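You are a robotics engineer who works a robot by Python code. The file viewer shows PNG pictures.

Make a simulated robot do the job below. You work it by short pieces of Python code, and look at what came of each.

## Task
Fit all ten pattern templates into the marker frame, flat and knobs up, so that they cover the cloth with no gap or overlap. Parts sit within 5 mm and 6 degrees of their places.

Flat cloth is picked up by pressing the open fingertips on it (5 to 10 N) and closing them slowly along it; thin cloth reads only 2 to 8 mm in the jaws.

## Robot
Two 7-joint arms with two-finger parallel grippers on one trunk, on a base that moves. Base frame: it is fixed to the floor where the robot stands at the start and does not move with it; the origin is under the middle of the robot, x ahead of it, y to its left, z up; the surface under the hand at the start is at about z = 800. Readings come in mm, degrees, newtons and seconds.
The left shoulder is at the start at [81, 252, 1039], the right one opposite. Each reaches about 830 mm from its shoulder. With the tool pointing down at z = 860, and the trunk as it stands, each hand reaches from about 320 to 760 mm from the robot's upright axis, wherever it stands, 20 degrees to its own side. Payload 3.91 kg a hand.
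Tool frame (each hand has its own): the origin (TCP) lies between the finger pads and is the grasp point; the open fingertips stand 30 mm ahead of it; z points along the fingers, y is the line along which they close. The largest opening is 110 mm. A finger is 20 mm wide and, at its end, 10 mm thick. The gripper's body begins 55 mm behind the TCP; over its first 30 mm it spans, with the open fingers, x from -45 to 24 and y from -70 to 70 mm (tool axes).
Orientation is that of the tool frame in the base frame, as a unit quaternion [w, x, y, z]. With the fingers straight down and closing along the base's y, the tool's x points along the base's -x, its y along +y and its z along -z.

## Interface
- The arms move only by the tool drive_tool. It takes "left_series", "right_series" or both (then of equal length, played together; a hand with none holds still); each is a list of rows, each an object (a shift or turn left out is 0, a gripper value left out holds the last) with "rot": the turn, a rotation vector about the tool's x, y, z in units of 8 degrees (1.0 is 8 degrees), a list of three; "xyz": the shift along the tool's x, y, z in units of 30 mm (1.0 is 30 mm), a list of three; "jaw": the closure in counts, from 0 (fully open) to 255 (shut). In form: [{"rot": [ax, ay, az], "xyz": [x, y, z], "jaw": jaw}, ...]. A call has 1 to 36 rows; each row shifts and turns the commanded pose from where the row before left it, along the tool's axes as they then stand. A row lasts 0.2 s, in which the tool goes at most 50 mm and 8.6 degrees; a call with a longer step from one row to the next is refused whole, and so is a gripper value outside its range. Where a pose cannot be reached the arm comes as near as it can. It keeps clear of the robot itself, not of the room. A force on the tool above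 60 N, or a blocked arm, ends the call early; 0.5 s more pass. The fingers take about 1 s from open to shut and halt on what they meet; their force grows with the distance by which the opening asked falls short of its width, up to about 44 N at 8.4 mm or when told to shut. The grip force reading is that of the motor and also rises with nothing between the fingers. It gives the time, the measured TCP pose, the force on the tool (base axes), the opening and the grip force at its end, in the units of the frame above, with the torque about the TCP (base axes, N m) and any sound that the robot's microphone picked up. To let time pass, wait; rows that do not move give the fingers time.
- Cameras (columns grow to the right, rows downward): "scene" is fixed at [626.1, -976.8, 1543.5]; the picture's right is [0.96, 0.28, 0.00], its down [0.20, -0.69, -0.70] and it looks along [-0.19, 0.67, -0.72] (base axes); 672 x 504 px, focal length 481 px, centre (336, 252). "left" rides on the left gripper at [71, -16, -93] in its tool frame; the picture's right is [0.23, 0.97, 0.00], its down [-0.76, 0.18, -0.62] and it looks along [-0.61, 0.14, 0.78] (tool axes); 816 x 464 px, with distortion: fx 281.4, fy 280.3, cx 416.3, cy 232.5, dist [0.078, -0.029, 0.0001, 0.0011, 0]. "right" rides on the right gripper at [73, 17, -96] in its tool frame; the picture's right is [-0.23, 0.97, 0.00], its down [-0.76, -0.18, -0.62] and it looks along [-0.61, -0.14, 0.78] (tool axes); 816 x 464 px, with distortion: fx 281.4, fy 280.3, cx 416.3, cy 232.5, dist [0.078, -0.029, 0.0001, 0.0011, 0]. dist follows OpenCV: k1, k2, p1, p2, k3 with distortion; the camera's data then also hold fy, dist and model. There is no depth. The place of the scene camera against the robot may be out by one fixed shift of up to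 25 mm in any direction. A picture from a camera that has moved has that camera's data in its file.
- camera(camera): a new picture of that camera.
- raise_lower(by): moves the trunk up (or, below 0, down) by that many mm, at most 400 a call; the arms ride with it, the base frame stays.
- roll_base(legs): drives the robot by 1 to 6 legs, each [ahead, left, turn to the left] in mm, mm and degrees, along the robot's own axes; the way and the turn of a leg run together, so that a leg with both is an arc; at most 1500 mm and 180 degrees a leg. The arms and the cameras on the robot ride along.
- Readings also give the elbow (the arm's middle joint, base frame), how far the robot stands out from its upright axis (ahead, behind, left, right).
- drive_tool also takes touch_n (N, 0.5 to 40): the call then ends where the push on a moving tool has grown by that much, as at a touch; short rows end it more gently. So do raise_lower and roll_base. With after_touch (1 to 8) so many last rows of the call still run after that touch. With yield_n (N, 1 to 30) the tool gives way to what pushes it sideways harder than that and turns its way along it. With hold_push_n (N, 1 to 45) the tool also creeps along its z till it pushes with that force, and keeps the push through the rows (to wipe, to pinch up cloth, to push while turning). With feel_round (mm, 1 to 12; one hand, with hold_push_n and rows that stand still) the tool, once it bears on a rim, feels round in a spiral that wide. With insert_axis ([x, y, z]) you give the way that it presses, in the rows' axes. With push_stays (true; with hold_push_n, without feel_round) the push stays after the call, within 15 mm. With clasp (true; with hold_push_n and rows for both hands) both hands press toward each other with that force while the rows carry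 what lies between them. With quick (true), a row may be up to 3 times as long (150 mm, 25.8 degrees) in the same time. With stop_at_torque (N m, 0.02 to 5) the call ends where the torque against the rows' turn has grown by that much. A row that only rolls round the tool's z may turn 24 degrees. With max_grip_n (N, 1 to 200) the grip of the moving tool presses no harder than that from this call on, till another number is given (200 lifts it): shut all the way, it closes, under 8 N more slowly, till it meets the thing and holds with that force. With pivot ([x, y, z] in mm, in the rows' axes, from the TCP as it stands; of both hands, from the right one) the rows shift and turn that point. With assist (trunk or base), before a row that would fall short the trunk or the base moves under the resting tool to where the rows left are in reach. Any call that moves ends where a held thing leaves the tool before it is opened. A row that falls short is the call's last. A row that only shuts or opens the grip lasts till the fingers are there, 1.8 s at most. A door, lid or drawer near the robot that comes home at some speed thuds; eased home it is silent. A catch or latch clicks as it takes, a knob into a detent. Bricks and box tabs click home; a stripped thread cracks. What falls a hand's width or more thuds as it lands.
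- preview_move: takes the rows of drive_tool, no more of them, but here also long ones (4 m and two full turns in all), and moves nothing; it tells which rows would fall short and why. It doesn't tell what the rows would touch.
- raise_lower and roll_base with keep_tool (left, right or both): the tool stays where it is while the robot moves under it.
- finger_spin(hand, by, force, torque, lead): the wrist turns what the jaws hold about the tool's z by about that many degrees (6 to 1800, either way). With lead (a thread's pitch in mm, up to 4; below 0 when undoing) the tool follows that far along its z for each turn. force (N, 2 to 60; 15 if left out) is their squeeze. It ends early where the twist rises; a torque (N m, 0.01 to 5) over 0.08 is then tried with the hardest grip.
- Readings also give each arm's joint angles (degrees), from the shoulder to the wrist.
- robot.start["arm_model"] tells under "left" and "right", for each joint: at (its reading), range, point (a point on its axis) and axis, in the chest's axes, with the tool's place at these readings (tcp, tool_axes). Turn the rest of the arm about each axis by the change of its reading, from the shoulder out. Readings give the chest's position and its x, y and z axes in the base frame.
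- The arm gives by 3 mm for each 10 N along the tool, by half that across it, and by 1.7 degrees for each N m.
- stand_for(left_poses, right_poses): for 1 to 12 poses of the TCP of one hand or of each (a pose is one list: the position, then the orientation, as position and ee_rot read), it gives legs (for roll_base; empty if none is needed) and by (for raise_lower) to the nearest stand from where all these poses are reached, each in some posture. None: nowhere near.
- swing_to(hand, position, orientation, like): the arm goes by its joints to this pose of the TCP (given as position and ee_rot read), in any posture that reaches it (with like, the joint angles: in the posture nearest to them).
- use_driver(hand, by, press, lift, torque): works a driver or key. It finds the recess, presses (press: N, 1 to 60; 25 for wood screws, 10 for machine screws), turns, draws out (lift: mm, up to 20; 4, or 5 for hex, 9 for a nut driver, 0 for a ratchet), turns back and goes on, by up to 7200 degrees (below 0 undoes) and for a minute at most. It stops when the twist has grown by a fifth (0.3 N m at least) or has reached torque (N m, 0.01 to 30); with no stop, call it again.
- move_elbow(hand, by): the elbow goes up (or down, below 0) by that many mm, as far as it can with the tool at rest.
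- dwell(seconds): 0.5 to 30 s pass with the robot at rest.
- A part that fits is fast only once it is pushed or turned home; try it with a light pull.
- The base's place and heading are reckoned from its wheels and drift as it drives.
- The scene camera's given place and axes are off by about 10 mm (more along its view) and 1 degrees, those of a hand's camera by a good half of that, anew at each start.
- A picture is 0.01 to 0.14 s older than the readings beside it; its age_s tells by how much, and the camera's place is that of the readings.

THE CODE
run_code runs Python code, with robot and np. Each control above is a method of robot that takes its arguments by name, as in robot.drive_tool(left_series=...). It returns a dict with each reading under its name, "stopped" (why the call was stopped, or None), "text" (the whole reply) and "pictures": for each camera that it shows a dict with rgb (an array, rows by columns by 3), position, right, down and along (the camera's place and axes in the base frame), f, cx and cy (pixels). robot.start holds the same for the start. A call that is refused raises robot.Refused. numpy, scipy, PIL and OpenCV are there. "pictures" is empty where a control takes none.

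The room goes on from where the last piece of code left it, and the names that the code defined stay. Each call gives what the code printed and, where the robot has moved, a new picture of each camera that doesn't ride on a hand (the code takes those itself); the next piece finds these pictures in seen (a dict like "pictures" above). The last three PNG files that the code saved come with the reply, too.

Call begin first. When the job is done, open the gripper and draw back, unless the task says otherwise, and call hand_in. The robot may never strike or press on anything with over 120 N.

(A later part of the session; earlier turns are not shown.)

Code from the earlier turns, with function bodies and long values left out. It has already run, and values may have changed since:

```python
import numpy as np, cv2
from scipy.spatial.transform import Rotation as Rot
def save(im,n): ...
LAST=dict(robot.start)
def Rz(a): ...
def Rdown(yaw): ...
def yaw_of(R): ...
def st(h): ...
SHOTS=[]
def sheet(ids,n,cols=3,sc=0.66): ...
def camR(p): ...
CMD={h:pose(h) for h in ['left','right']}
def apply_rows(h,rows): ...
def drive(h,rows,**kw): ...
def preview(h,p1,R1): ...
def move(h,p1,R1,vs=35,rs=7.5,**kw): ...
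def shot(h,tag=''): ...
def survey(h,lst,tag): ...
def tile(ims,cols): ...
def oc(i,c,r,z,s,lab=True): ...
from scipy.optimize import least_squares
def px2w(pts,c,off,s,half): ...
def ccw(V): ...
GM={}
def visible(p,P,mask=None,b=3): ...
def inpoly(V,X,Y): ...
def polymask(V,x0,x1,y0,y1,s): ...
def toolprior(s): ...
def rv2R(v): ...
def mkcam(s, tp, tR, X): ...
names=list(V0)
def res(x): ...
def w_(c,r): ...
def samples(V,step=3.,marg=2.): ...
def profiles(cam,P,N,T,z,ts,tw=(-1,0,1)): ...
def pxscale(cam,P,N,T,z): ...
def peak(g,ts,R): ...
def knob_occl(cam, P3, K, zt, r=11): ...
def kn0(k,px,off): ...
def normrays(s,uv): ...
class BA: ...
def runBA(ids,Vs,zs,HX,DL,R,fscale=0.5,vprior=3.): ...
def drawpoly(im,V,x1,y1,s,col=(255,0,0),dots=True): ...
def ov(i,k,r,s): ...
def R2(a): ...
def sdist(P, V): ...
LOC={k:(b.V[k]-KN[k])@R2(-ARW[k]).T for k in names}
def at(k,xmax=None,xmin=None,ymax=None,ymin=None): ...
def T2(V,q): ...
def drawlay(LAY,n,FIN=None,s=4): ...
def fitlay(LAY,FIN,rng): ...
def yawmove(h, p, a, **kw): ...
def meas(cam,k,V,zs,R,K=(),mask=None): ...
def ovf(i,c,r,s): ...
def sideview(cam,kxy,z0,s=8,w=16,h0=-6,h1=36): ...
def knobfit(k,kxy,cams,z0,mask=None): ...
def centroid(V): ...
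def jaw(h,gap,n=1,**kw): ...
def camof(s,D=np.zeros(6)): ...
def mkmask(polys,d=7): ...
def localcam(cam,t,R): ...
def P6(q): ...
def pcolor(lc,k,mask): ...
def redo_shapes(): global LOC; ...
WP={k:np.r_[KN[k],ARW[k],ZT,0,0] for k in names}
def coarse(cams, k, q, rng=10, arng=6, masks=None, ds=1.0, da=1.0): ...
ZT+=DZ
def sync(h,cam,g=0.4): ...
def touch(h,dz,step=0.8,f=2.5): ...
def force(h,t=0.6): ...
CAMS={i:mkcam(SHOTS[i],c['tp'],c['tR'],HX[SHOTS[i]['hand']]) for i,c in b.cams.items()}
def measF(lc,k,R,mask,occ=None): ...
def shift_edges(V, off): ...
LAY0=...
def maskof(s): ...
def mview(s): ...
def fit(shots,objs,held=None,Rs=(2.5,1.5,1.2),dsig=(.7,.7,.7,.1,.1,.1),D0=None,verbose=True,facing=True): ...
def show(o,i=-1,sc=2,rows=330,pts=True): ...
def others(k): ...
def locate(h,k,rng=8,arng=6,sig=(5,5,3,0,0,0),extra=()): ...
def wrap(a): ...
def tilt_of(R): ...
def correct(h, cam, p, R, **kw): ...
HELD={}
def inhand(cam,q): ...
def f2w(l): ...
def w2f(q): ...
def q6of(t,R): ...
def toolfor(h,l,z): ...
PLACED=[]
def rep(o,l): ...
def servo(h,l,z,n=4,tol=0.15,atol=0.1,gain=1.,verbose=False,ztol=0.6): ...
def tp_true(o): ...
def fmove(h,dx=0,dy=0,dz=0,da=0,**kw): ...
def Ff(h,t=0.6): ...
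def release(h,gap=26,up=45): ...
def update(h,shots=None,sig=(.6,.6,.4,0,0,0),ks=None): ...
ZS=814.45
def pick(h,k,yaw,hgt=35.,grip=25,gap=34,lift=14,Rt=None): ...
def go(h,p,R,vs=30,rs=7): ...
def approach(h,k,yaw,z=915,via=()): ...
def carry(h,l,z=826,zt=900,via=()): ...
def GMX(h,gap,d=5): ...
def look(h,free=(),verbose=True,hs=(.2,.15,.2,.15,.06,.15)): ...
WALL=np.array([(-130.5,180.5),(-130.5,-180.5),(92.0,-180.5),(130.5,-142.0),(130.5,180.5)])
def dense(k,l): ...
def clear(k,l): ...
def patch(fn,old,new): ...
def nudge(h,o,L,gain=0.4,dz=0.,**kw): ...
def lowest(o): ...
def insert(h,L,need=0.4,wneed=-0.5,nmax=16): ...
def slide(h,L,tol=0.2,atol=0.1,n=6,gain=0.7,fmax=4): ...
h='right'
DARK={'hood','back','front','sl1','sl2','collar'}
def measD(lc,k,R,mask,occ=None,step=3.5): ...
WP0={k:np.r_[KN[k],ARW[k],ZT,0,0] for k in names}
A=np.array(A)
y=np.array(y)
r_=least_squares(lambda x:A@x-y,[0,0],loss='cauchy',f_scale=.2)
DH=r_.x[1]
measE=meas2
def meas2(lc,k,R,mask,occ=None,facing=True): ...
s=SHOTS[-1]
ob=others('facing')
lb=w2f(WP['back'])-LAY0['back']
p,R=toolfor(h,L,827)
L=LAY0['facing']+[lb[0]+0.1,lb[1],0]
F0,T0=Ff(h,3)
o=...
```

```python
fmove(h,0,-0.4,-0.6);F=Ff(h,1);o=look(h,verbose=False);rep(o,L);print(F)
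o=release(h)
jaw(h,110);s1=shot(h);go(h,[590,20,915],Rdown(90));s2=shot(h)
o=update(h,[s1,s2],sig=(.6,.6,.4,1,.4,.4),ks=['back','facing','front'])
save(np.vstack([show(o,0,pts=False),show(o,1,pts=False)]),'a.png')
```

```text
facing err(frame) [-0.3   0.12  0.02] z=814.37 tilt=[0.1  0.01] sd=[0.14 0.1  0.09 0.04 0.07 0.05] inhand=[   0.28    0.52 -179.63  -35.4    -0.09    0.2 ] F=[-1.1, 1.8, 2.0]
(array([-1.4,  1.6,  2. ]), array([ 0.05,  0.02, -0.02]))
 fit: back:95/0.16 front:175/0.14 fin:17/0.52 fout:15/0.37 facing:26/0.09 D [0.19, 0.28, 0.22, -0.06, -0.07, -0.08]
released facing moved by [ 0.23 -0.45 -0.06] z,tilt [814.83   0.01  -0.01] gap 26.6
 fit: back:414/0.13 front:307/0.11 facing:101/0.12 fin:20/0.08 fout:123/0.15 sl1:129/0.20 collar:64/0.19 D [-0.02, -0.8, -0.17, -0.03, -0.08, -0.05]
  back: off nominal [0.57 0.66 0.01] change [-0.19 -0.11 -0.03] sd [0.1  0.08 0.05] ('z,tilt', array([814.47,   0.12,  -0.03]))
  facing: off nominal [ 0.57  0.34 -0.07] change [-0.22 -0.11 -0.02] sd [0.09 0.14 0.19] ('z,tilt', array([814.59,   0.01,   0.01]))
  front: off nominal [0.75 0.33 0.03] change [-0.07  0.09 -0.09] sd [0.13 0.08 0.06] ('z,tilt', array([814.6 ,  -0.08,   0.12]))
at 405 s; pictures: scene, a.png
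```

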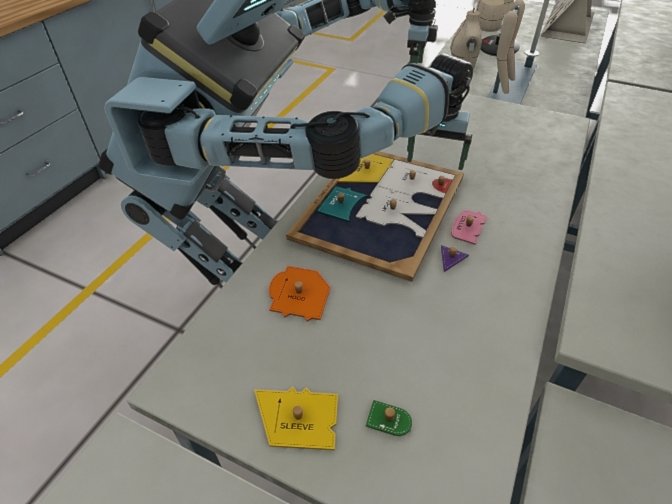

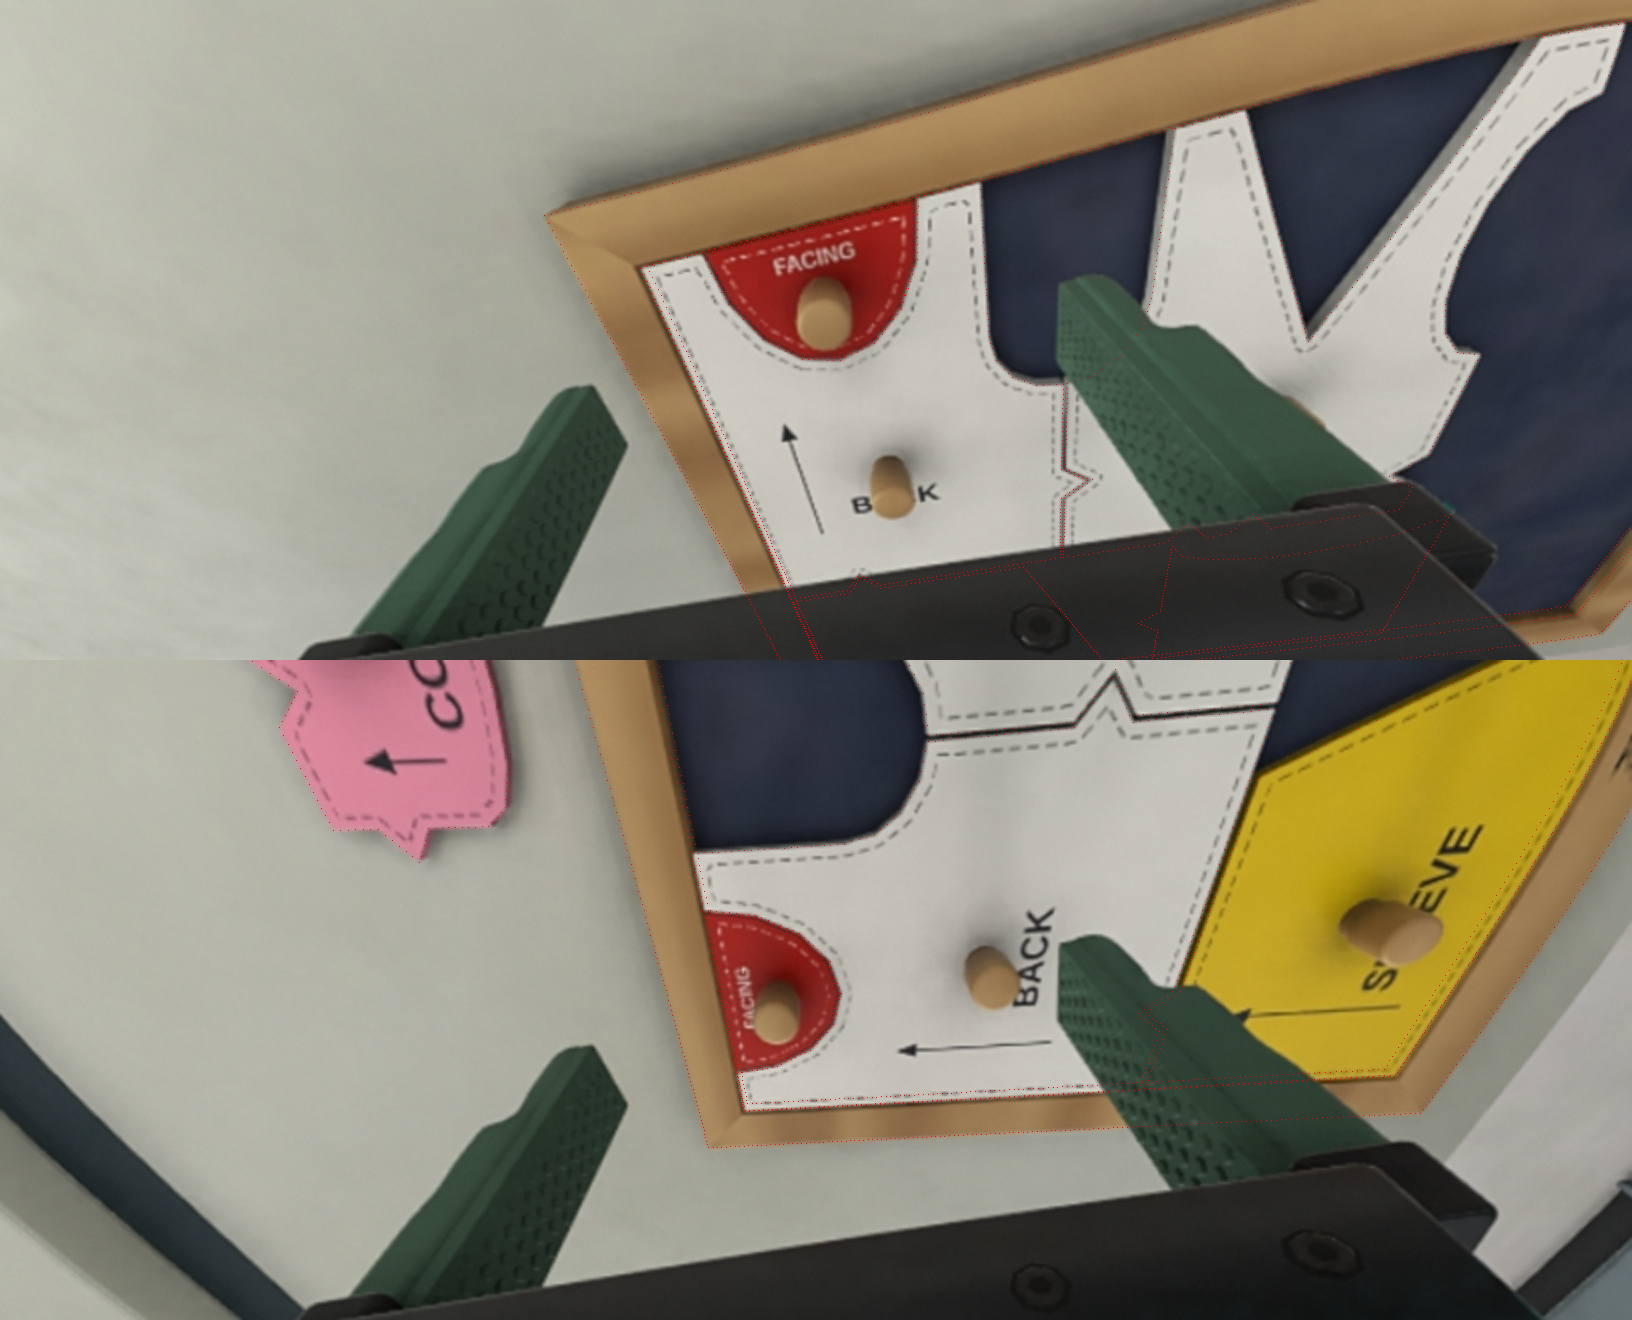

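```python
def insert(h,L,need=0.4,wneed=-0.3,nmax=18):
    k=HELD[h][0]
    for it in range(nmax):
        o=look(h,verbose=it==0);rep(o,L);cl=clear(k,o.l);z=o.w[3];print('     clear',cl,'low',round(lowest(o),2))
        good=cl['wall']>wneed and all(v>need for m,v in cl.items() if m!='wall')
        if z<818.0: break
        if z>821.2: nudge(h,o,L,0.4,max(820.2-z,-4),vs=1.5)
        elif good and z>819.2:
            r=touch(h,z-816.5,0.7,2.5)
            if r['stopped']: print('     touched')
        else: nudge(h,o,L,0.45,np.clip(820.3-z,-1,1.5)*0.7)
    else: print('not in');return o
    for it in range(8):
        if z<ZS+0.35: break
        e=o.l-L;fmove(h,-.25*e[0],-.25*e[1],-min(1.2,z-ZS+0.4),0,vs=0.7);F=Ff(h,0.5)[0]
        o=look(h,verbose=False);rep(o,L);z=o.w[3];print('     clear',clear(k,o.l),'F',F)
        if F[2]>5.5: break
    return o
def refit_held(h,q0=None):
    pass
def pick(h,k,yaw,hgt=35.,grip=25,gap=34,lift=14,Rt=None):
    Rt=Rdown(yaw) if Rt is None else Rt
    def tgt(up): return np.r_[WP[k][:2],WP[k][3]+13]-Rt[:,2]*(hgt-13+up)
    if abs(LAST[h+'_finger_gap']-gap)>3: jaw(h,gap)
    move(h,tgt(30),Rt,vs=25)
    q_=WP[k].copy();o=locate(h,k,5,3)
    if np.linalg.norm(q_[:2]-WP[k][:2])>3.5: raise Exception('piece moved')
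    correct(h,o.cams[-1],tgt(0),Rt,vs=8,touch_n=6)
    if LAST['stopped']: raise Exception('blocked '+st(h))
    for it in range(3):
        s=shot(h,'pregrasp '+k);ob=others(k);ob[k]=(WP[k],(1,1,.5,0,0,0));o=fit([s],ob,Rs=(3,1.8,1.2));c=o.cams[0];WP[k]=o.q[k]
        e=tgt(0)-c['tp'];ang=np.degrees(Rot.from_matrix(Rt@c['tR'].T).magnitude());print('pregrasp err',e.round(2),'ang',round(ang,2))
        if it==2 or (np.abs(e).max()<1.3 and ang<.45): break
        cp,cR=CMD[h];move(h,cp+0.6*e,rv2R(.6*Rot.from_matrix(Rt@c['tR'].T).as_rotvec(degrees=True))@cR)
    q0=inhand(c,WP[k])
    drive(h,[{'jaw':255*(1-g/110)} for g in np.linspace(gap,18,4)]+[{'jaw':255}],max_grip_n=grip);print(st(h))
    move(h,CMD[h][0]+[0,0,lift],CMD[h][1],vs=5)
    s=shot(h,'held '+k);q0[1]=0.55;q0[4]=-0.1
    o=fit([s],others(k),held=(k,q0,(1,.5,1.5,.6,.12,.25)),Rs=(2.5,1.8,1.2,.9));HELD[h]=(k,o.q[k])
    if k in PLACED: PLACED.remove(k)
    WP[k]=np.r_[2000,2000,0,ZT,0,0]
    print('in hand',o.q[k].round(2),'sd',o.sd[k].round(2),'expected',q0.round(2));print(st(h));sync(h,o.cams[0])
    return o
o1=approach(h,'yoke',-20,via=[(500,-50,915,30)])
o=pick(h,'yoke',-20);im1=show(o)
L=LAY0['yoke']+[0.6,0.6,0];print(clear('yoke',L))
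carry(h,L,zt=880)
o=look(h);rep(o,L)
p,R=toolfor(h,L,826);correct(h,o.cams[0],p,R,vs=8)
o=insert(h,L,need=0.7,wneed=0.3);print(Ff(h),st(h));save(np.vstack([im1,show(o)]),'a.png')
```

```text
fit: hood:70/0.19 back:176/0.12 sl1:104/0.16 front:92/0.13 fin:40/0.07 fout:29/0.11 fbot:22/0.24 yoke:177/0.20 D [-0.34, -0.97, -0.37, -0.1, 0.02, -0.01]
yoke was [389.35, -96.23, -9.13, 814.45, 0.0, 0.0] now [389.31, -96.27, -9.22, 814.45, 0.0, 0.0] score 7537
 fit: hood:64/0.17 back:130/0.11 sl1:77/0.14 front:121/0.13 fin:40/0.04 fout:62/0.19 fbot:21/0.14 yoke:127/0.20 D [0.31, -0.1, -0.46, -0.03, -0.02, -0.04]
yoke was [389.31, -96.27, -9.22, 814.45, 0.0, 0.0] now [389.31, -96.17, -9.19, 814.45, 0.0, 0.0] score 5726
 fit: back:73/0.08 sl1:60/0.12 front:85/0.13 fin:40/0.03 fout:3/0.35 fbot:16/0.24 yoke:119/0.21 D [-0.17, 0.36, -0.48, 0.01, -0.05, 0.02]
pregrasp err [0.02 0.05 2.04] ang 0.2
 fit: back:74/0.09 sl1:61/0.17 front:84/0.12 fin:40/0.04 fout:6/0.11 fbot:17/0.20 yoke:120/0.25 D [0.37, -0.32, -1.35, 0.0, -0.04, 0.03]
pregrasp err [0.2  0.08 0.76] ang 0.2
right p=[388.6 -95.8 850. ] yaw=-19.92 tilt=0.16 F=[0.2, 0.3, 0.6] T=[-0.03, -0.04, 0.01] gap=14.8 gf=22.6 q=[120, 32, -86, 126, 89, -94, 114] stop=None
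 fit: back:94/0.10 sl1:70/0.12 front:89/0.12 fin:30/0.05 fout:19/0.12 fbot:23/0.14 yoke:123/0.13 D [-0.37, -0.28, -0.33, 0.01, -0.01, 0.03]
in hand [ -0.05   0.67  10.68 -34.17  -0.11   0.16] sd [0.06 0.05 0.08 0.12 0.11 0.18] expected [  0.09   0.55  10.67 -34.24  -0.1    0.12]
right p=[389.3 -97.2 863.8] yaw=-19.92 tilt=0.16 F=[0.3, 0.1, 0.0] T=[-0.04, 0.01, 0.01] gap=14.7 gf=22.6 q=[121, 32, -84, 126, 91, -95, 114] stop=None
{'wall': 1.42}
 fit: hood:94/0.17 back:73/0.13 sl1:34/0.29 front:141/0.12 fin:25/0.07 fout:18/0.84 fbot:3/0.05 yoke:124/0.14 D [0.02, -1.25, 0.1, 0.06, -0.02, -0.07]
  yoke err(frame) [-0.5  -0.52  0.18] z=845.41 tilt=[0.14 0.05] sd=[0.08 0.16 0.08 0.04 0.05 0.03] inhand=[ -0.04   0.72  10.65 -34.27  -0.11   0.17] F=[-0.2, 0.5, -1.2]
 fit: hood:74/0.17 back:44/0.10 front:128/0.10 fin:4/0.03 fout:18/0.05 yoke:123/0.10 D [0.56, -0.69, -0.06, -0.0, 0.01, -0.04]
  yoke err(frame) [ 0.51  1.5  -0.22] z=825.22 tilt=[0.01 0.07] sd=[0.09 0.15 0.09 0.04 0.06 0.03] inhand=[ -0.03   0.72  10.67 -34.27  -0.1    0.16] F=[-0.1, 0.3, -0.8]
     clear {'wall': 1.99} low 820.76
  yoke err(frame) [ 0.43 -0.24 -0.26] z=821.88 tilt=[0.03 0.04] sd=[0.09 0.15 0.09 0.04 0.07 0.03] inhand=[ -0.03   0.72  10.67 -34.28  -0.1    0.15] F=[-0.2, 0.5, -0.9]
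     clear {'wall': 1.09} low 817.42
  yoke err(frame) [ 0.74  0.18 -0.24] z=821.08 tilt=[0.03 0.01] sd=[0.09 0.15 0.09 0.04 0.07 0.03] inhand=[ -0.03   0.72  10.67 -34.29  -0.09   0.14] F=[-0.1, 0.0, -0.1]
     clear {'wall': 1.53, 'front': 5.95} low 816.63
  yoke err(frame) [ 0.65  0.73 -0.25] z=816.09 tilt=[0.03 0.03] sd=[0.09 0.16 0.11 0.05 0.08 0.03] inhand=[ -0.03   0.69  10.68 -34.24  -0.1    0.14] F=[0.3, -0.4, -0.2]
     clear {'wall': 2.08, 'front': 5.98} low 811.64
  yoke err(frame) [-0.2   0.55 -0.26] z=814.96 tilt=[-0.01  0.06] sd=[0.09 0.17 0.11 0.05 0.08 0.03] inhand=[ -0.04   0.7   10.67 -34.22  -0.1    0.14] F=[0.5, -1.2, 1.4]
     clear {'wall': 1.24} F [ 0.7 -1.1  1.4]
  yoke err(frame) [-0.21  0.54 -0.26] z=814.95 tilt=[-0.01  0.06] sd=[0.09 0.17 0.11 0.05 0.08 0.03] inhand=[ -0.04   0.7   10.67 -34.22  -0.1    0.15] F=[-0.2, -0.4, 2.6]
     clear {'wall': 1.23} F [-0.1 -0.4  2.6]
  yoke err(frame) [-0.21  0.55 -0.26] z=814.91 tilt=[-0.01  0.02] sd=[0.09 0.17 0.11 0.05 0.08 0.03] inhand=[ -0.05   0.7   10.68 -34.21  -0.1    0.16] F=[-0.6, -0.1, 5.3]
     clear {'wall': 1.23} F [-0.6 -0.2  5.3]
  yoke err(frame) [-0.2   0.57 -0.28] z=814.92 tilt=[-0.02  0.01] sd=[0.09 0.17 0.11 0.05 0.08 0.03] inhand=[ -0.05   0.69  10.67 -34.21  -0.1    0.17] F=[-0.1, -0.7, 8.6]
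     clear {'wall': 1.23} F [ 0.  -0.7  8.6]
(array([ 0. , -1.3,  7.9]), array([-0.02,  0.04,  0.01])) right p=[ 372.1 -177.1  849.7] yaw=-20.39 tilt=0.26 F=[-0.2, -1.3, 7.9] T=[-0.01, 0.04, 0.01] gap=14.7 gf=23.0 q=[120, 49, -85, 136, 90, -93, 107] stop=None
at 429 s; pictures: scene, a.png
```

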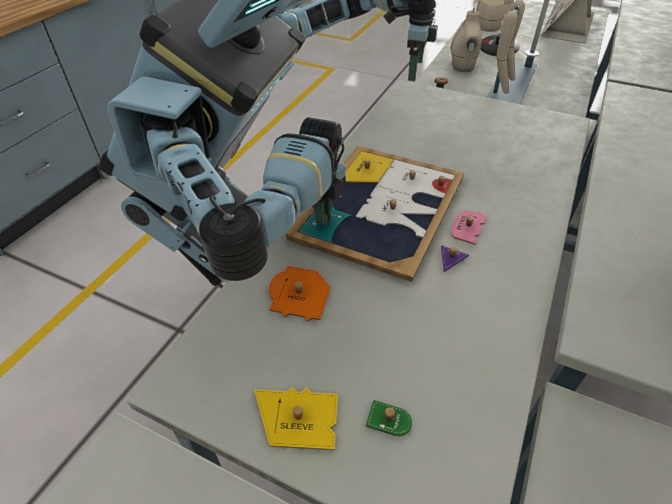

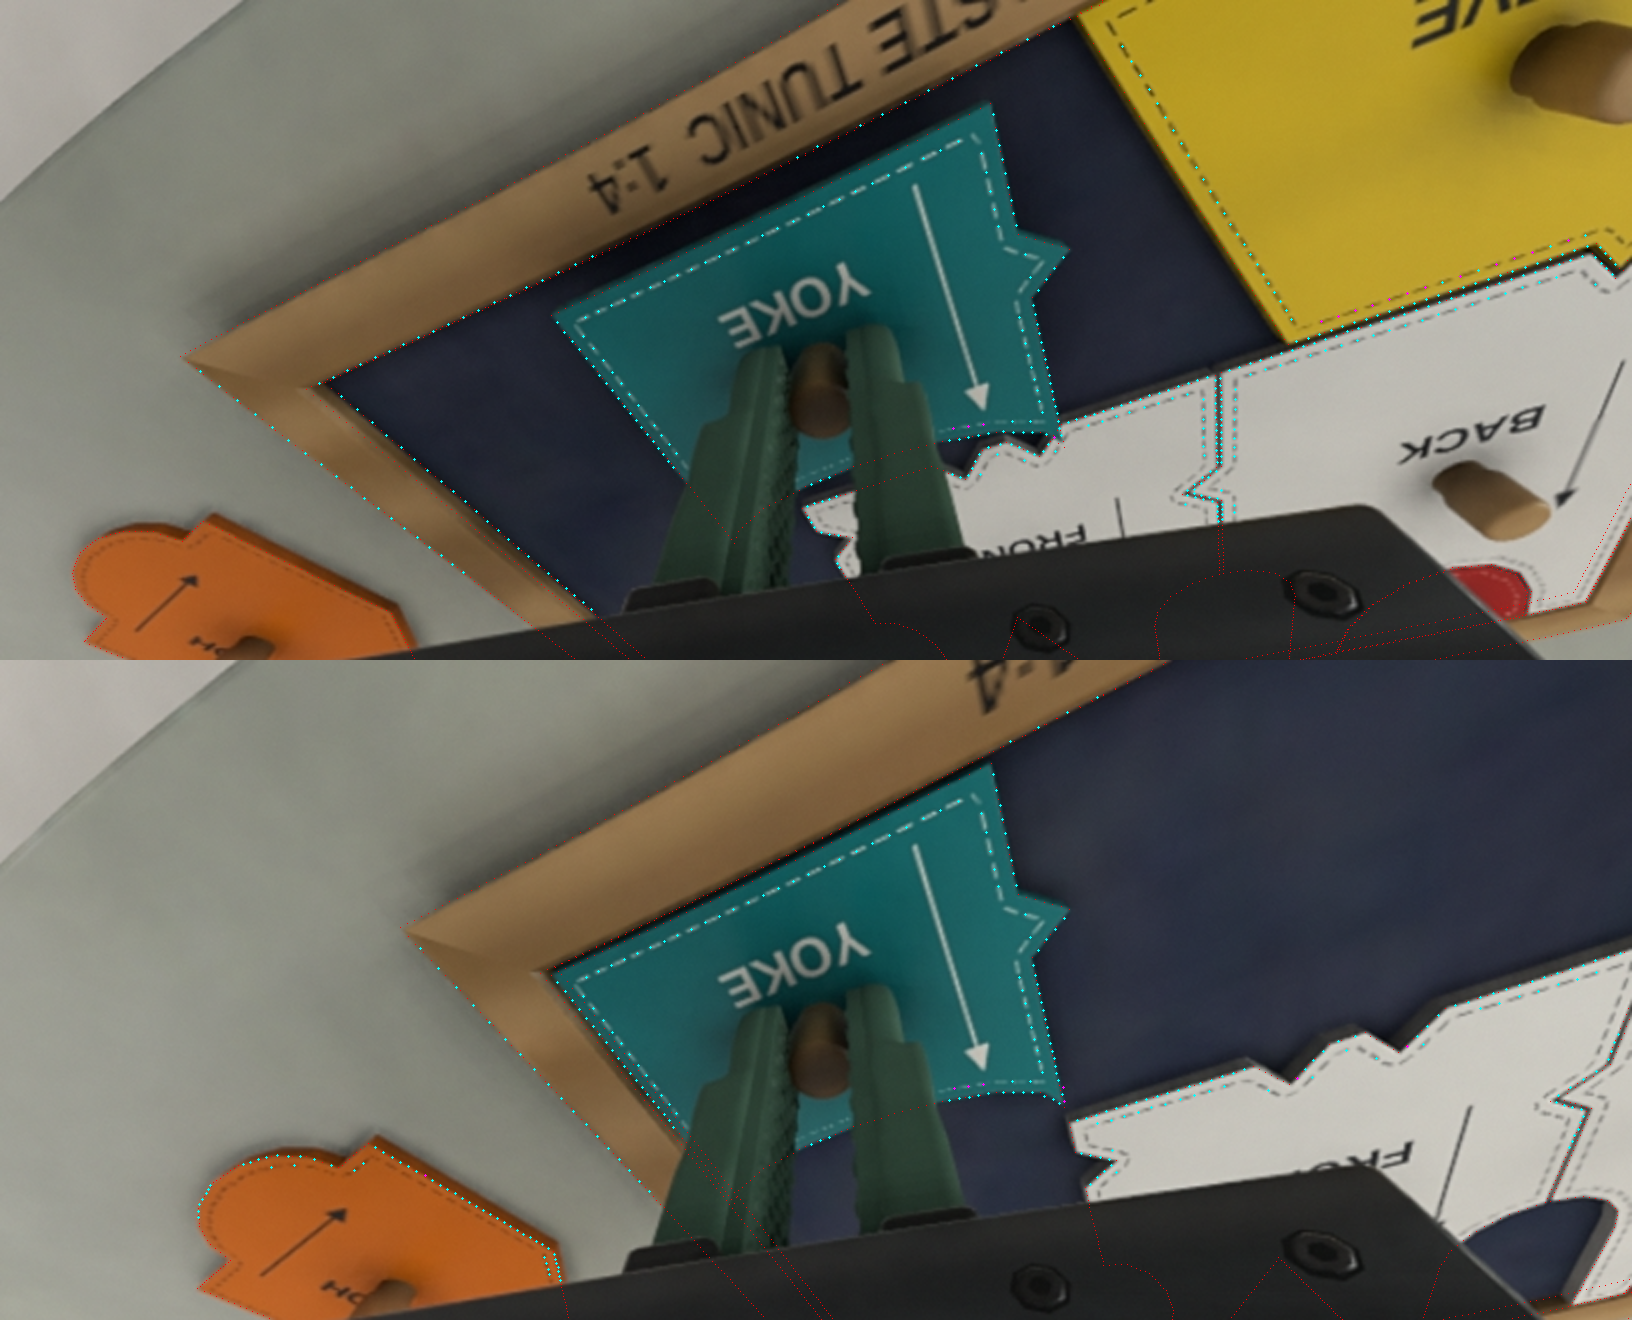

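```python
def insert(h,L,need=0.4,wneed=-0.3,nmax=18):
    k=HELD[h][0]
    for it in range(nmax):
        o=look(h,verbose=it==0);rep(o,L);cl=clear(k,o.l);z=o.w[3];print('     clear',cl,'low',round(lowest(o),2))
        good=cl['wall']>wneed and all(v>need for m,v in cl.items() if m!='wall')
        if z<818.0: break
        if z>821.2: nudge(h,o,L,0.4,max(820.2-z,-4),vs=1.5)
        elif good and z>819.2:
            r=touch(h,z-816.5,0.7,2.5)
            if r['stopped']: print('     touched')
        else: nudge(h,o,L,0.45,np.clip(820.3-z,-1,1.5)*0.7)
    else: print('not in');return o
    for it in range(8):
        if z<ZS+0.3: break
        e=o.l-L;fmove(h,-.25*e[0],-.25*e[1],-min(1.2,z-ZS+0.2),0,vs=0.7);F=Ff(h,0.5)[0]
        o=look(h,verbose=False);rep(o,L);z=o.w[3];print('     clear',clear(k,o.l),'F',F)
        if F[2]>5.5 or (F[2]>0.8 and z<ZS+0.8): break
    return o
fmove(h,0,0,2.4);print(Ff(h))
L=LAY0['yoke']+[-0.95,-0.85,0]
o=slide(h,L,tol=.25,atol=.12,n=7,gain=.6,fmax=3)
```

```text
(array([-0.4, -0.3,  3.5]), array([0.01, 0.02, 0.02]))
  yoke err(frame) [ 1.36  2.02 -0.27] z=814.91 tilt=[-0.02  0.03] sd=[0.09 0.17 0.11 0.05 0.08 0.03] inhand=[ -0.05   0.7   10.68 -34.22  -0.1    0.18] F=[-0.4, -0.2, 3.5]
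     clear {'wall': 1.24} F [-0.1  0.1  3.2]
  yoke err(frame) [0.31 0.61 0.01] z=814.78 tilt=[-0.14 -0.09] sd=[0.09 0.17 0.11 0.05 0.08 0.03] inhand=[ -0.05   0.77  10.6  -34.27  -0.09   0.21] F=[1.3, 0.8, 2.9]
     clear {'wall': 0.25} F [ 1.1 -0.   2. ]
  yoke err(frame) [0.19 0.56 0.02] z=814.79 tilt=[-0.2  -0.12] sd=[0.09 0.17 0.11 0.05 0.08 0.03] inhand=[ -0.05   0.79  10.53 -34.29  -0.09   0.24] F=[0.8, 1.0, 2.0]
     clear {'wall': 0.12} F [0.4 1.3 3. ]
  yoke err(frame) [ 0.18  0.35 -0.03] z=814.77 tilt=[-0.22 -0.12] sd=[0.09 0.17 0.11 0.05 0.08 0.03] inhand=[ -0.06   0.8   10.51 -34.31  -0.09   0.27] F=[2.5, 2.1, 3.2]
     clear {'wall': 0.16} F [2.  2.9 2.1]
  yoke err(frame) [ 0.14  0.29 -0.07] z=814.76 tilt=[-0.21 -0.1 ] sd=[0.09 0.17 0.12 0.05 0.08 0.03] inhand=[ -0.06   0.81  10.49 -34.32  -0.08   0.3 ] F=[2.1, 2.8, 3.2]
     clear {'wall': 0.15} F [2.2 2.4 2.6]
  yoke err(frame) [ 0.11  0.27 -0.1 ] z=814.77 tilt=[-0.19 -0.07] sd=[0.09 0.17 0.11 0.05 0.08 0.03] inhand=[ -0.06   0.81  10.47 -34.32  -0.08   0.33] F=[-1.1, 2.0, 2.0]
     clear {'wall': 0.15} F [-0.8  1.9  2.4]
  yoke err(frame) [ 0.12  0.31 -0.1 ] z=814.77 tilt=[-0.21 -0.03] sd=[0.09 0.17 0.11 0.05 0.08 0.03] inhand=[ -0.06   0.81  10.45 -34.33  -0.08   0.35] F=[0.5, 1.8, 2.3]
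     clear {'wall': 0.16} F [-0.5  2.6  2.8]
  yoke err(frame) [ 0.12  0.26 -0.1 ] z=814.75 tilt=[-0.19 -0.03] sd=[0.09 0.18 0.11 0.05 0.08 0.03] inhand=[ -0.06   0.81  10.43 -34.33  -0.08   0.36] F=[2.1, 3.6, 2.5]
     clear {'wall': 0.15} F [1.7 2.3 2.1]
at 436 s; pictures: scene
```

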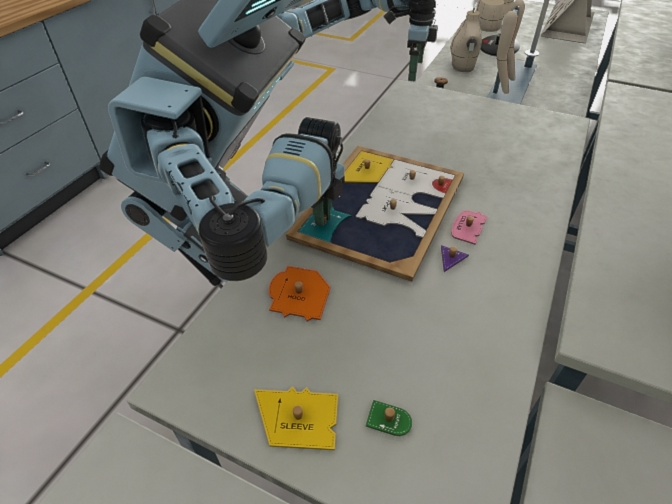

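```python
fmove(h,0.3,0.3,0.3)
o=release(h)
jaw(h,110);go(h,[390,-150,915],Rdown(10));s1=shot(h);go(h,[400,-130,920],Rdown(90));s2=shot(h)
o=update(h,[s1,s2],ks=['back','sl1','front','yoke'])
im0=show(o,0,pts=False)
o1=approach(h,'sl2',-78,via=[(450,-350,915,0)])
o=pick(h,'sl2',-78)
save(np.vstack([im0,show(o)]),'a.png')
```

```text
fit: hood:57/0.11 front:87/0.12 fin:5/0.07 fout:15/0.11 yoke:122/0.11 D [-0.19, -0.14, -0.03, -0.05, 0.02, 0.01]
released yoke moved by [-0.01 -0.01  0.01] z,tilt [814.76  -0.05   0.03] gap 25.7
 fit: hood:162/0.19 back:70/0.17 sl1:169/0.11 front:286/0.16 yoke:265/0.23 fin:20/0.06 fout:137/0.10 fbot:43/0.22 gusset:34/0.20 collar:89/0.18 D [-0.14, -0.76, -0.77, -0.06, -0.01, -0.15]
  back: off nominal [0.58 0.81 0.13] change [0.   0.15 0.13] sd [0.23 0.26 0.19] 
  sl1: off nominal [-0.87  0.25 -0.03] change [ 0.03 -0.35 -0.13] sd [0.1  0.17 0.07] 
  front: off nominal [0.81 0.24 0.13] change [ 0.07 -0.09  0.1 ] sd [0.11 0.1  0.06] 
  yoke: off nominal [-0.8  -0.78 -0.07] change [ 0.06 -0.2   0.03] sd [0.06 0.11 0.07] 
 fit: pocket:93/0.13 sl2:185/0.14 D [-0.6, -0.83, 0.12, -0.05, 0.03, -0.05]
sl2 was [467.62, -634.41, 102.3, 804.51, 0.0, 0.0] now [467.59, -634.68, 102.36, 804.51, 0.0, 0.0] score 7681
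 fit: pocket:85/0.17 sl2:168/0.13 D [-0.83, -0.3, 0.67, -0.05, 0.01, -0.02]
sl2 was [467.59, -634.68, 102.36, 804.51, 0.0, 0.0] now [467.64, -634.7, 102.42, 804.51, 0.0, 0.0] score 6511
 fit: pocket:66/0.12 sl2:169/0.14 D [-0.96, -0.16, 0.17, -0.1, 0.02, -0.0]
pregrasp err [ 0.26 -0.32  0.92] ang 0.05
right p=[ 468.8 -634.   838.3] yaw=-77.98 tilt=0.11 F=[-0.1, 0.9, 0.4] T=[0.0, -0.01, -0.01] gap=14.5 gf=22.4 q=[112, 80, -78, 75, 88, -90, 73] stop=None
 fit: pocket:74/0.13 sl2:166/0.12 D [-1.0, -0.82, -0.46, -0.02, 0.02, -0.06]
in hand [   0.36    0.7  -179.6   -33.87   -0.1     0.21] sd [0.06 0.06 0.06 0.08 0.1  0.12] expected [   0.34    0.55 -179.58  -34.08   -0.1     0.05]
right p=[ 468.8 -633.1  853.9] yaw=-77.98 tilt=0.11 F=[-0.7, 0.1, -0.4] T=[0.01, -0.01, 0.0] gap=14.5 gf=23.1 q=[113, 80, -77, 75, 88, -92, 73] stop=None
at 460 s; pictures: scene, a.png
```

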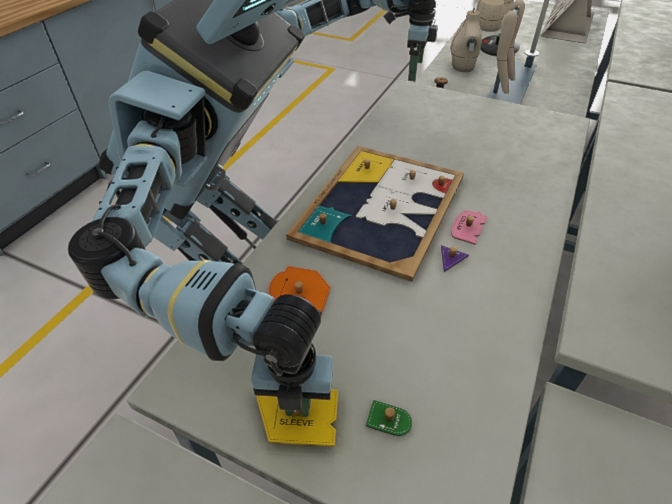

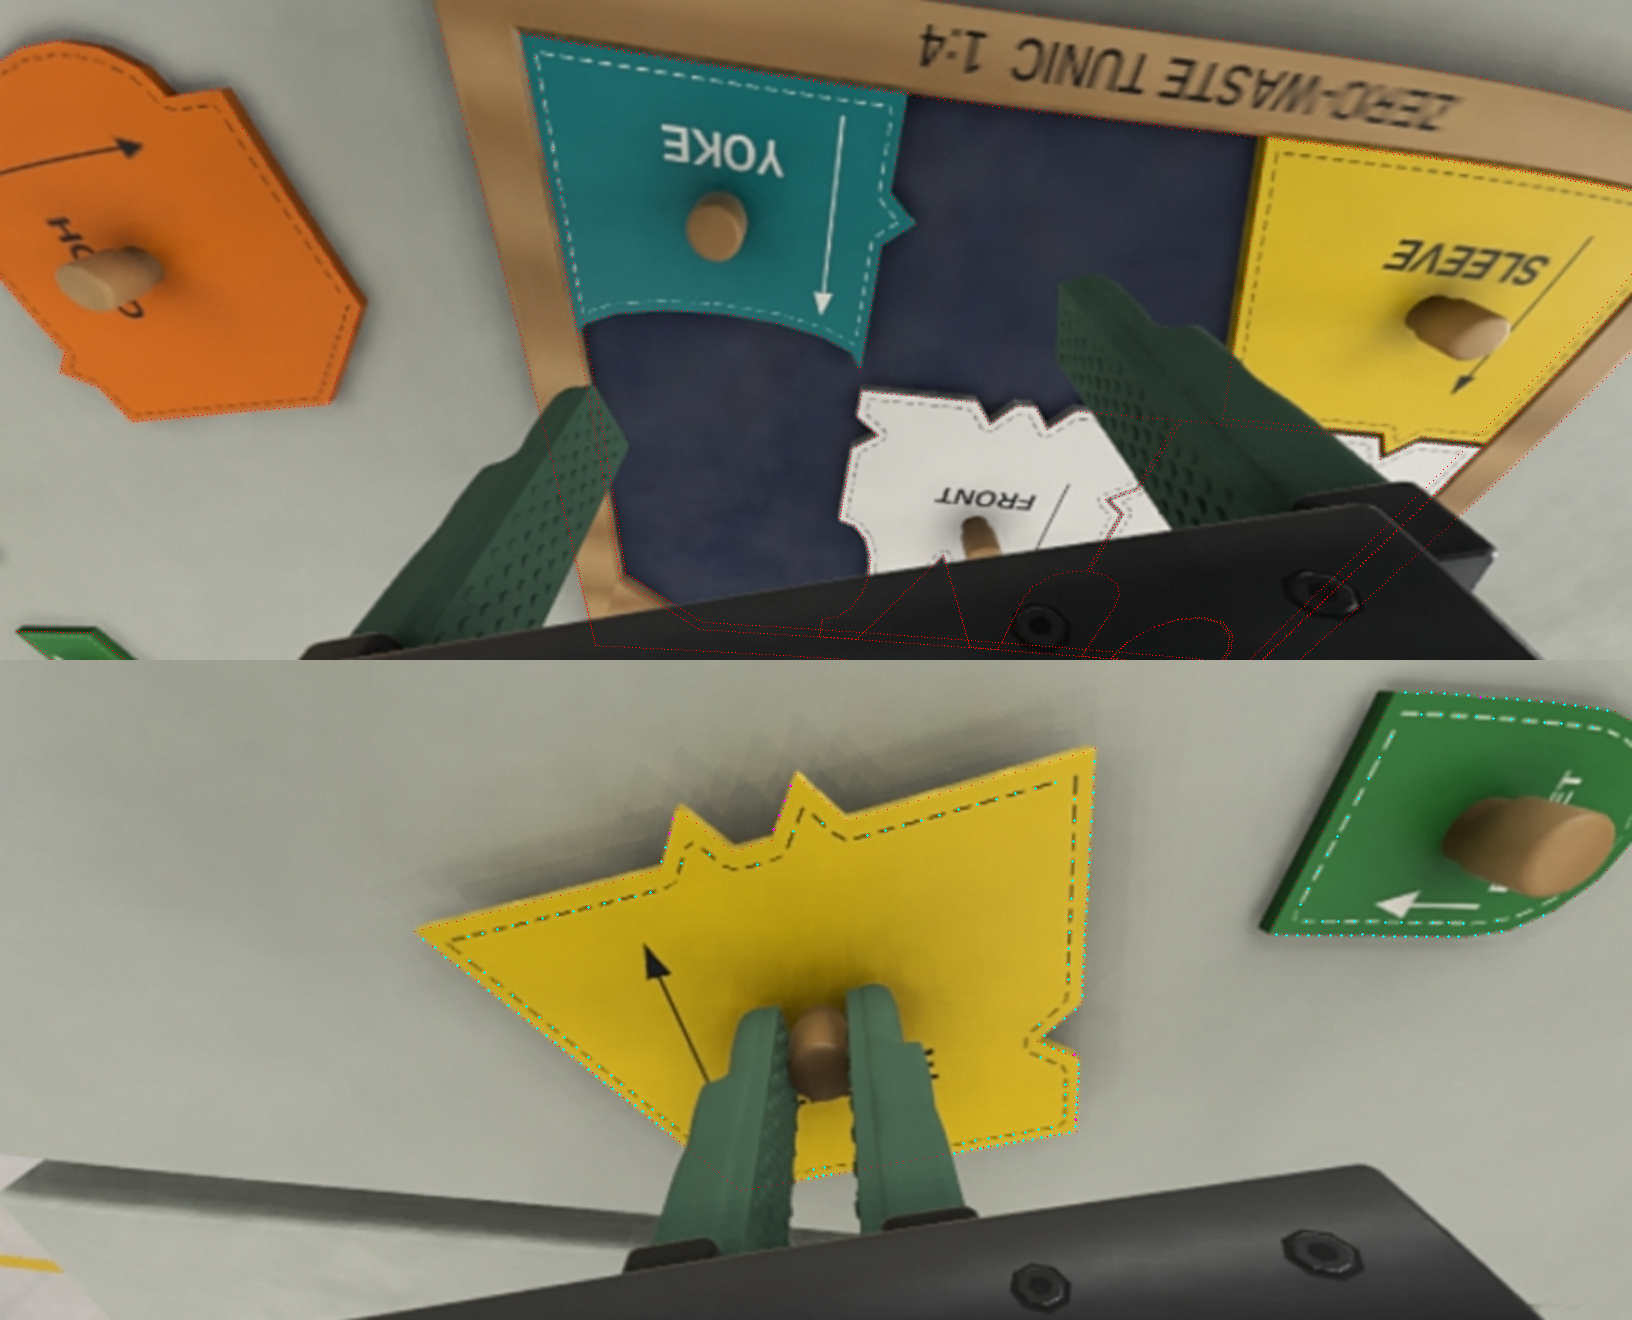

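```python
from scipy.optimize import minimize
def best(k,wb=0.6,cap=3.):
    nb=[m for m in PLACED if m!=k and clear(k,LAY0[k]).get(m,9)<6]
    PM={m:(dense(m,w2f(WP[m])),T2(LOC[m],w2f(WP[m]))) for m in nb}
    def f(d):
        l=LAY0[k]+d*[1,1,.5];P=dense(k,l);V=T2(LOC[k],l);v=[-sdist(P,WALL)+wb]
        for m in nb: v+=[sdist(P,PM[m][1]),sdist(PM[m][0],V)]
        v=np.concatenate(v);return np.log(np.exp(-np.minimum(v,20)*8).sum())/8+0.02*d@d
    r=minimize(f,np.zeros(3),method='Nelder-Mead',options=dict(xatol=.02,fatol=.002,initial_simplex=np.vstack([np.zeros(3),np.eye(3)*.5])))
    L=LAY0[k]+r.x*[1,1,.5];print('best',(L-LAY0[k]).round(2),clear(k,L));return L
L=best('sl2')
carry(h,L,via=[(480,-520,0),(470,-300,85)])
o=look(h);rep(o,L)
p,R=toolfor(h,L,827);correct(h,o.cams[0],p,R,vs=8)
o=insert(h,L,need=0.55,wneed=-0.2);print(Ff(h),st(h));save(show(o),'a.png')
```

```text
best [-0.02  0.11 -0.16] {'wall': 0.55, 'back': 1.5, 'sl1': 1.5, 'front': 1.1, 'yoke': 1.12}
 fit: back:136/0.21 sl1:75/0.49 front:90/0.17 yoke:129/0.23 fout:95/0.20 sl2:156/0.14 D [0.41, 0.72, -0.16, -0.07, -0.05, 0.06]
  sl2 err(frame) [-1.24  0.95  0.11] z=866.77 tilt=[-0.04  0.13] sd=[0.12 0.12 0.06 0.03 0.06 0.03] inhand=[   0.36    0.68 -179.6   -33.82   -0.11    0.21] F=[0.3, -0.1, 0.0]
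 fit: back:101/0.23 sl1:75/0.17 front:50/0.17 yoke:129/0.24 fout:49/0.28 sl2:152/0.17 D [-0.07, 0.43, -0.53, -0.12, -0.1, 0.05]
  sl2 err(frame) [-0.3  -0.57 -0.04] z=827.56 tilt=[-0.06  0.23] sd=[0.08 0.11 0.06 0.03 0.06 0.03] inhand=[   0.34    0.73 -179.6   -33.71   -0.1     0.14] F=[-0.1, 0.1, -0.7]
     clear {'wall': 0.2, 'back': 1.74, 'sl1': 1.88, 'front': 1.05, 'yoke': 1.04} low 822.86
  sl2 err(frame) [0.01 0.44 0.01] z=823.33 tilt=[-0.05  0.21] sd=[0.08 0.1  0.06 0.03 0.06 0.03] inhand=[   0.33    0.71 -179.59  -33.66   -0.11    0.13] F=[0.8, 0.7, -1.2]
     clear {'wall': 0.57, 'back': 1.51, 'sl1': 1.11, 'front': 0.76, 'yoke': 1.37} low 818.65
  sl2 err(frame) [-0.1   0.06  0.  ] z=820.24 tilt=[ 0.08 -0.35] sd=[0.08 0.1  0.06 0.03 0.06 0.03] inhand=[   0.33    0.72 -179.6   -33.67   -0.11    0.13] F=[0.4, 0.2, -1.5]
     clear {'wall': 0.45, 'back': 1.61, 'sl1': 1.4, 'front': 1.12, 'yoke': 1.24} low 815.39
  sl2 err(frame) [-0.12 -0.04  0.  ] z=817.13 tilt=[ 0.07 -0.39] sd=[0.07 0.09 0.06 0.03 0.06 0.03] inhand=[   0.33    0.73 -179.58  -33.73   -0.11    0.17] F=[-0.1, -0.4, -1.4]
     clear {'wall': 0.43, 'back': 1.64, 'sl1': 1.49, 'front': 1.21, 'yoke': 1.19} low 812.26
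  sl2 err(frame) [-0.04 -0.12  0.02] z=815.26 tilt=[ 0.09 -0.33] sd=[0.07 0.09 0.06 0.03 0.06 0.03] inhand=[   0.34    0.74 -179.59  -33.67   -0.11    0.14] F=[0.0, -0.8, -0.4]
     clear {'wall': 0.53, 'back': 1.58, 'sl1': 1.61, 'front': 1.21, 'yoke': 1.05} F [ 0.1 -0.8 -0.4]
  sl2 err(frame) [ 0.05 -0.1   0.03] z=814.22 tilt=[ 0.05 -0.29] sd=[0.07 0.08 0.06 0.03 0.06 0.03] inhand=[   0.33    0.71 -179.59  -33.6    -0.12    0.11] F=[-0.3, -0.7, -0.1]
     clear {'wall': 0.63, 'back': 1.5, 'sl1': 1.63, 'front': 1.13, 'yoke': 0.99} F [-0.2 -0.7 -0.1]
(array([-0.2, -0.6, -0.2]), array([-0.04,  0.  ,  0.  ])) right p=[404.7 -67.6 848.2] yaw=169.79 tilt=0.11 F=[-0.3, -0.6, -0.2] T=[-0.04, 0.01, 0.0] gap=14.5 gf=22.2 q=[118, 27, -84, 120, 87, -95, -77] stop=None
at 478 s; pictures: scene, a.png
```

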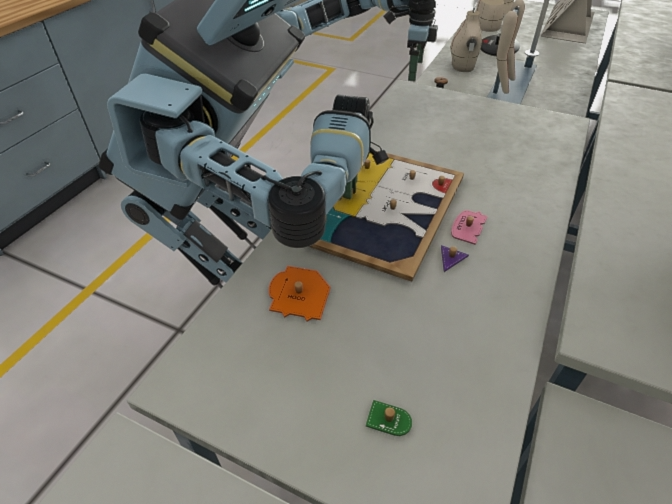

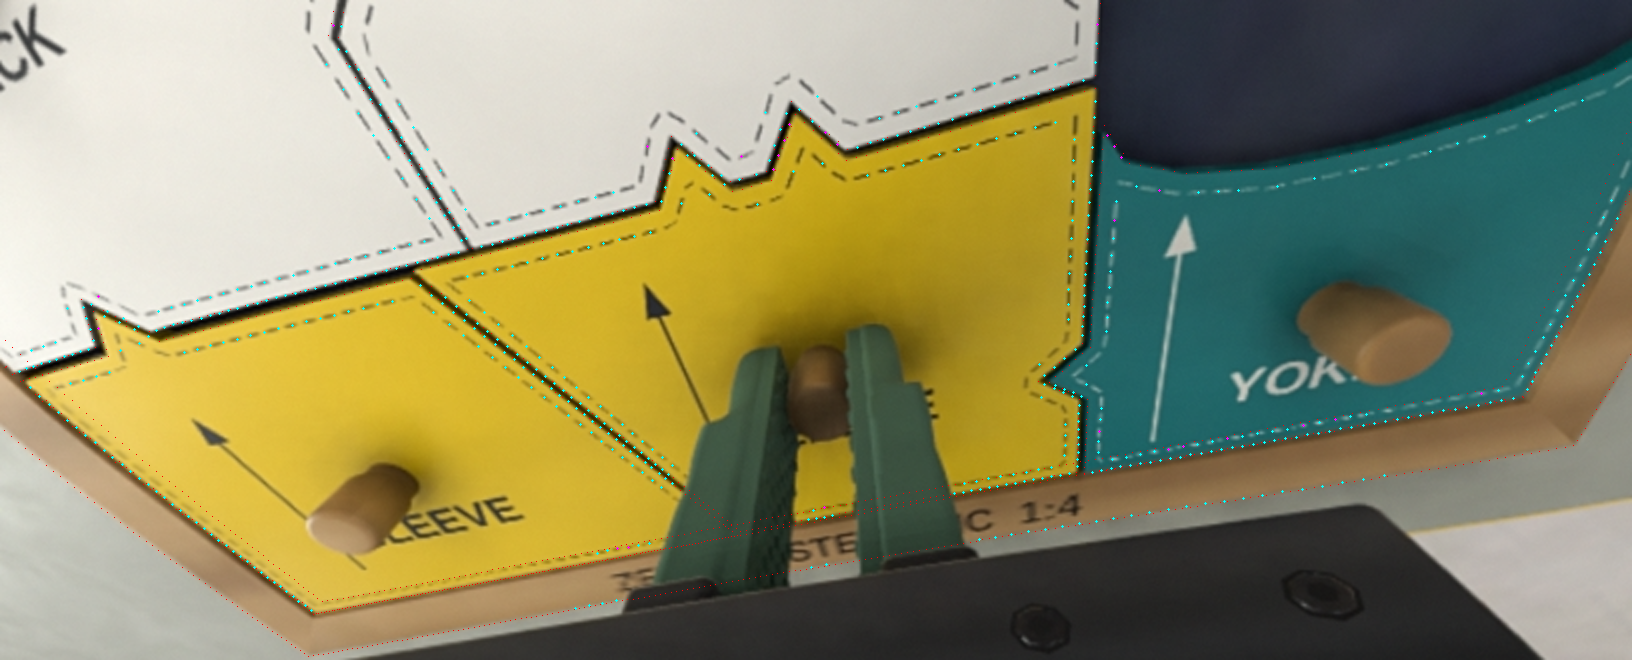

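```python
fmove(h,-0.1,0.3,-0.7);print(Ff(h));o=look(h,verbose=False);rep(o,L)
o=release(h)
jaw(h,110);go(h,[430,-100,915],Rdown(100));s1=shot(h);go(h,[440,-160,920],Rdown(20));s2=shot(h)
o=update(h,[s1,s2],ks=['back','sl1','sl2','front','yoke'])
im0=show(o,1,pts=False)
o1=approach(h,'hood',72)
o=pick(h,'hood',72)
save(np.vstack([im0,show(o)]),'a.png')
```

```text
(array([ 0.6, -0.3,  3.7]), array([-0.02,  0.04,  0.01]))
  sl2 err(frame) [ 0.04 -0.1   0.02] z=814.20 tilt=[ 0.06 -0.26] sd=[0.07 0.08 0.06 0.03 0.06 0.03] inhand=[   0.33    0.73 -179.59  -33.6    -0.11    0.08] F=[0.5, -0.4, 3.7]
 fit: back:97/0.33 sl1:123/0.18 front:94/0.23 yoke:124/0.22 fout:26/0.38 sl2:168/0.13 D [-0.17, 0.35, -0.25, -0.03, -0.09, 0.01]
released sl2 moved by [ 0.49  0.22 -0.  ] z,tilt [814.19   0.07  -0.24] gap 26.2
 fit: back:114/0.16 sl1:233/0.13 sl2:315/0.14 front:351/0.14 yoke:161/0.25 gusset:14/0.44 collar:100/0.18 facing:4/0.31 fout:114/0.13 fbot:56/0.28 hood:85/0.17 D [0.22, 0.41, -0.28, -0.05, -0.03, -0.02]
  back: off nominal [0.45 0.73 0.12] change [-0.13 -0.08 -0.02] sd [0.16 0.18 0.13] 
  sl1: off nominal [-0.91  0.58 -0.01] change [-0.04  0.33  0.02] sd [0.14 0.15 0.07] 
  sl2: off nominal [ 0.53  0.37 -0.15] change [ 0.01  0.14 -0.01] sd [0.1  0.14 0.06] 
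  front: off nominal [0.71 0.32 0.12] change [-0.1   0.08 -0.02] sd [0.1  0.1  0.05] 
  yoke: off nominal [-0.91 -0.57  0.02] change [-0.1   0.21  0.09] sd [0.09 0.14 0.08] 
 fit: yoke:9/0.25 hood:203/0.14 D [-0.32, -0.05, 0.42, 0.02, 0.02, 0.02]
hood was [381.11, -381.42, 92.7, 804.51, 0.0, 0.0] now [381.06, -380.86, 92.65, 804.51, 0.0, 0.0] score 7604
 fit: hood:172/0.13 D [-0.0, -0.0, -0.37, 0.0, 0.0, -0.0]
hood was [381.06, -380.86, 92.65, 804.51, 0.0, 0.0] now [380.17, -380.82, 92.69, 804.51, 0.0, 0.0] score 6514
 fit: hood:171/0.12 D [0.01, 0.19, -0.04, -0.0, -0.0, 0.0]
pregrasp err [ 0.21  0.09 -0.09] ang 0.2
right p=[ 380.6 -382.3  839.7] yaw=72.02 tilt=0.11 F=[-0.3, 1.3, 1.1] T=[0.02, -0.01, -0.01] gap=14.6 gf=22.1 q=[112, 84, -79, 130, 89, -90, -27] stop=None
 fit: hood:177/0.11 D [0.0, 0.0, 0.0, 0.0, 0.0, -0.0]
in hand [ -0.06   0.64  20.61 -34.6   -0.08   0.1 ] sd [0.05 0.04 0.05 0.08 0.08 0.14] expected [  0.08   0.55  20.58 -35.09  -0.1    0.11]
right p=[ 380.3 -381.1  853.8] yaw=72.02 tilt=0.23 F=[-0.4, 0.7, -0.3] T=[-0.02, -0.01, -0.01] gap=14.6 gf=22.0 q=[113, 84, -77, 130, 91, -92, -27] stop=None
at 499 s; pictures: scene, a.png
```

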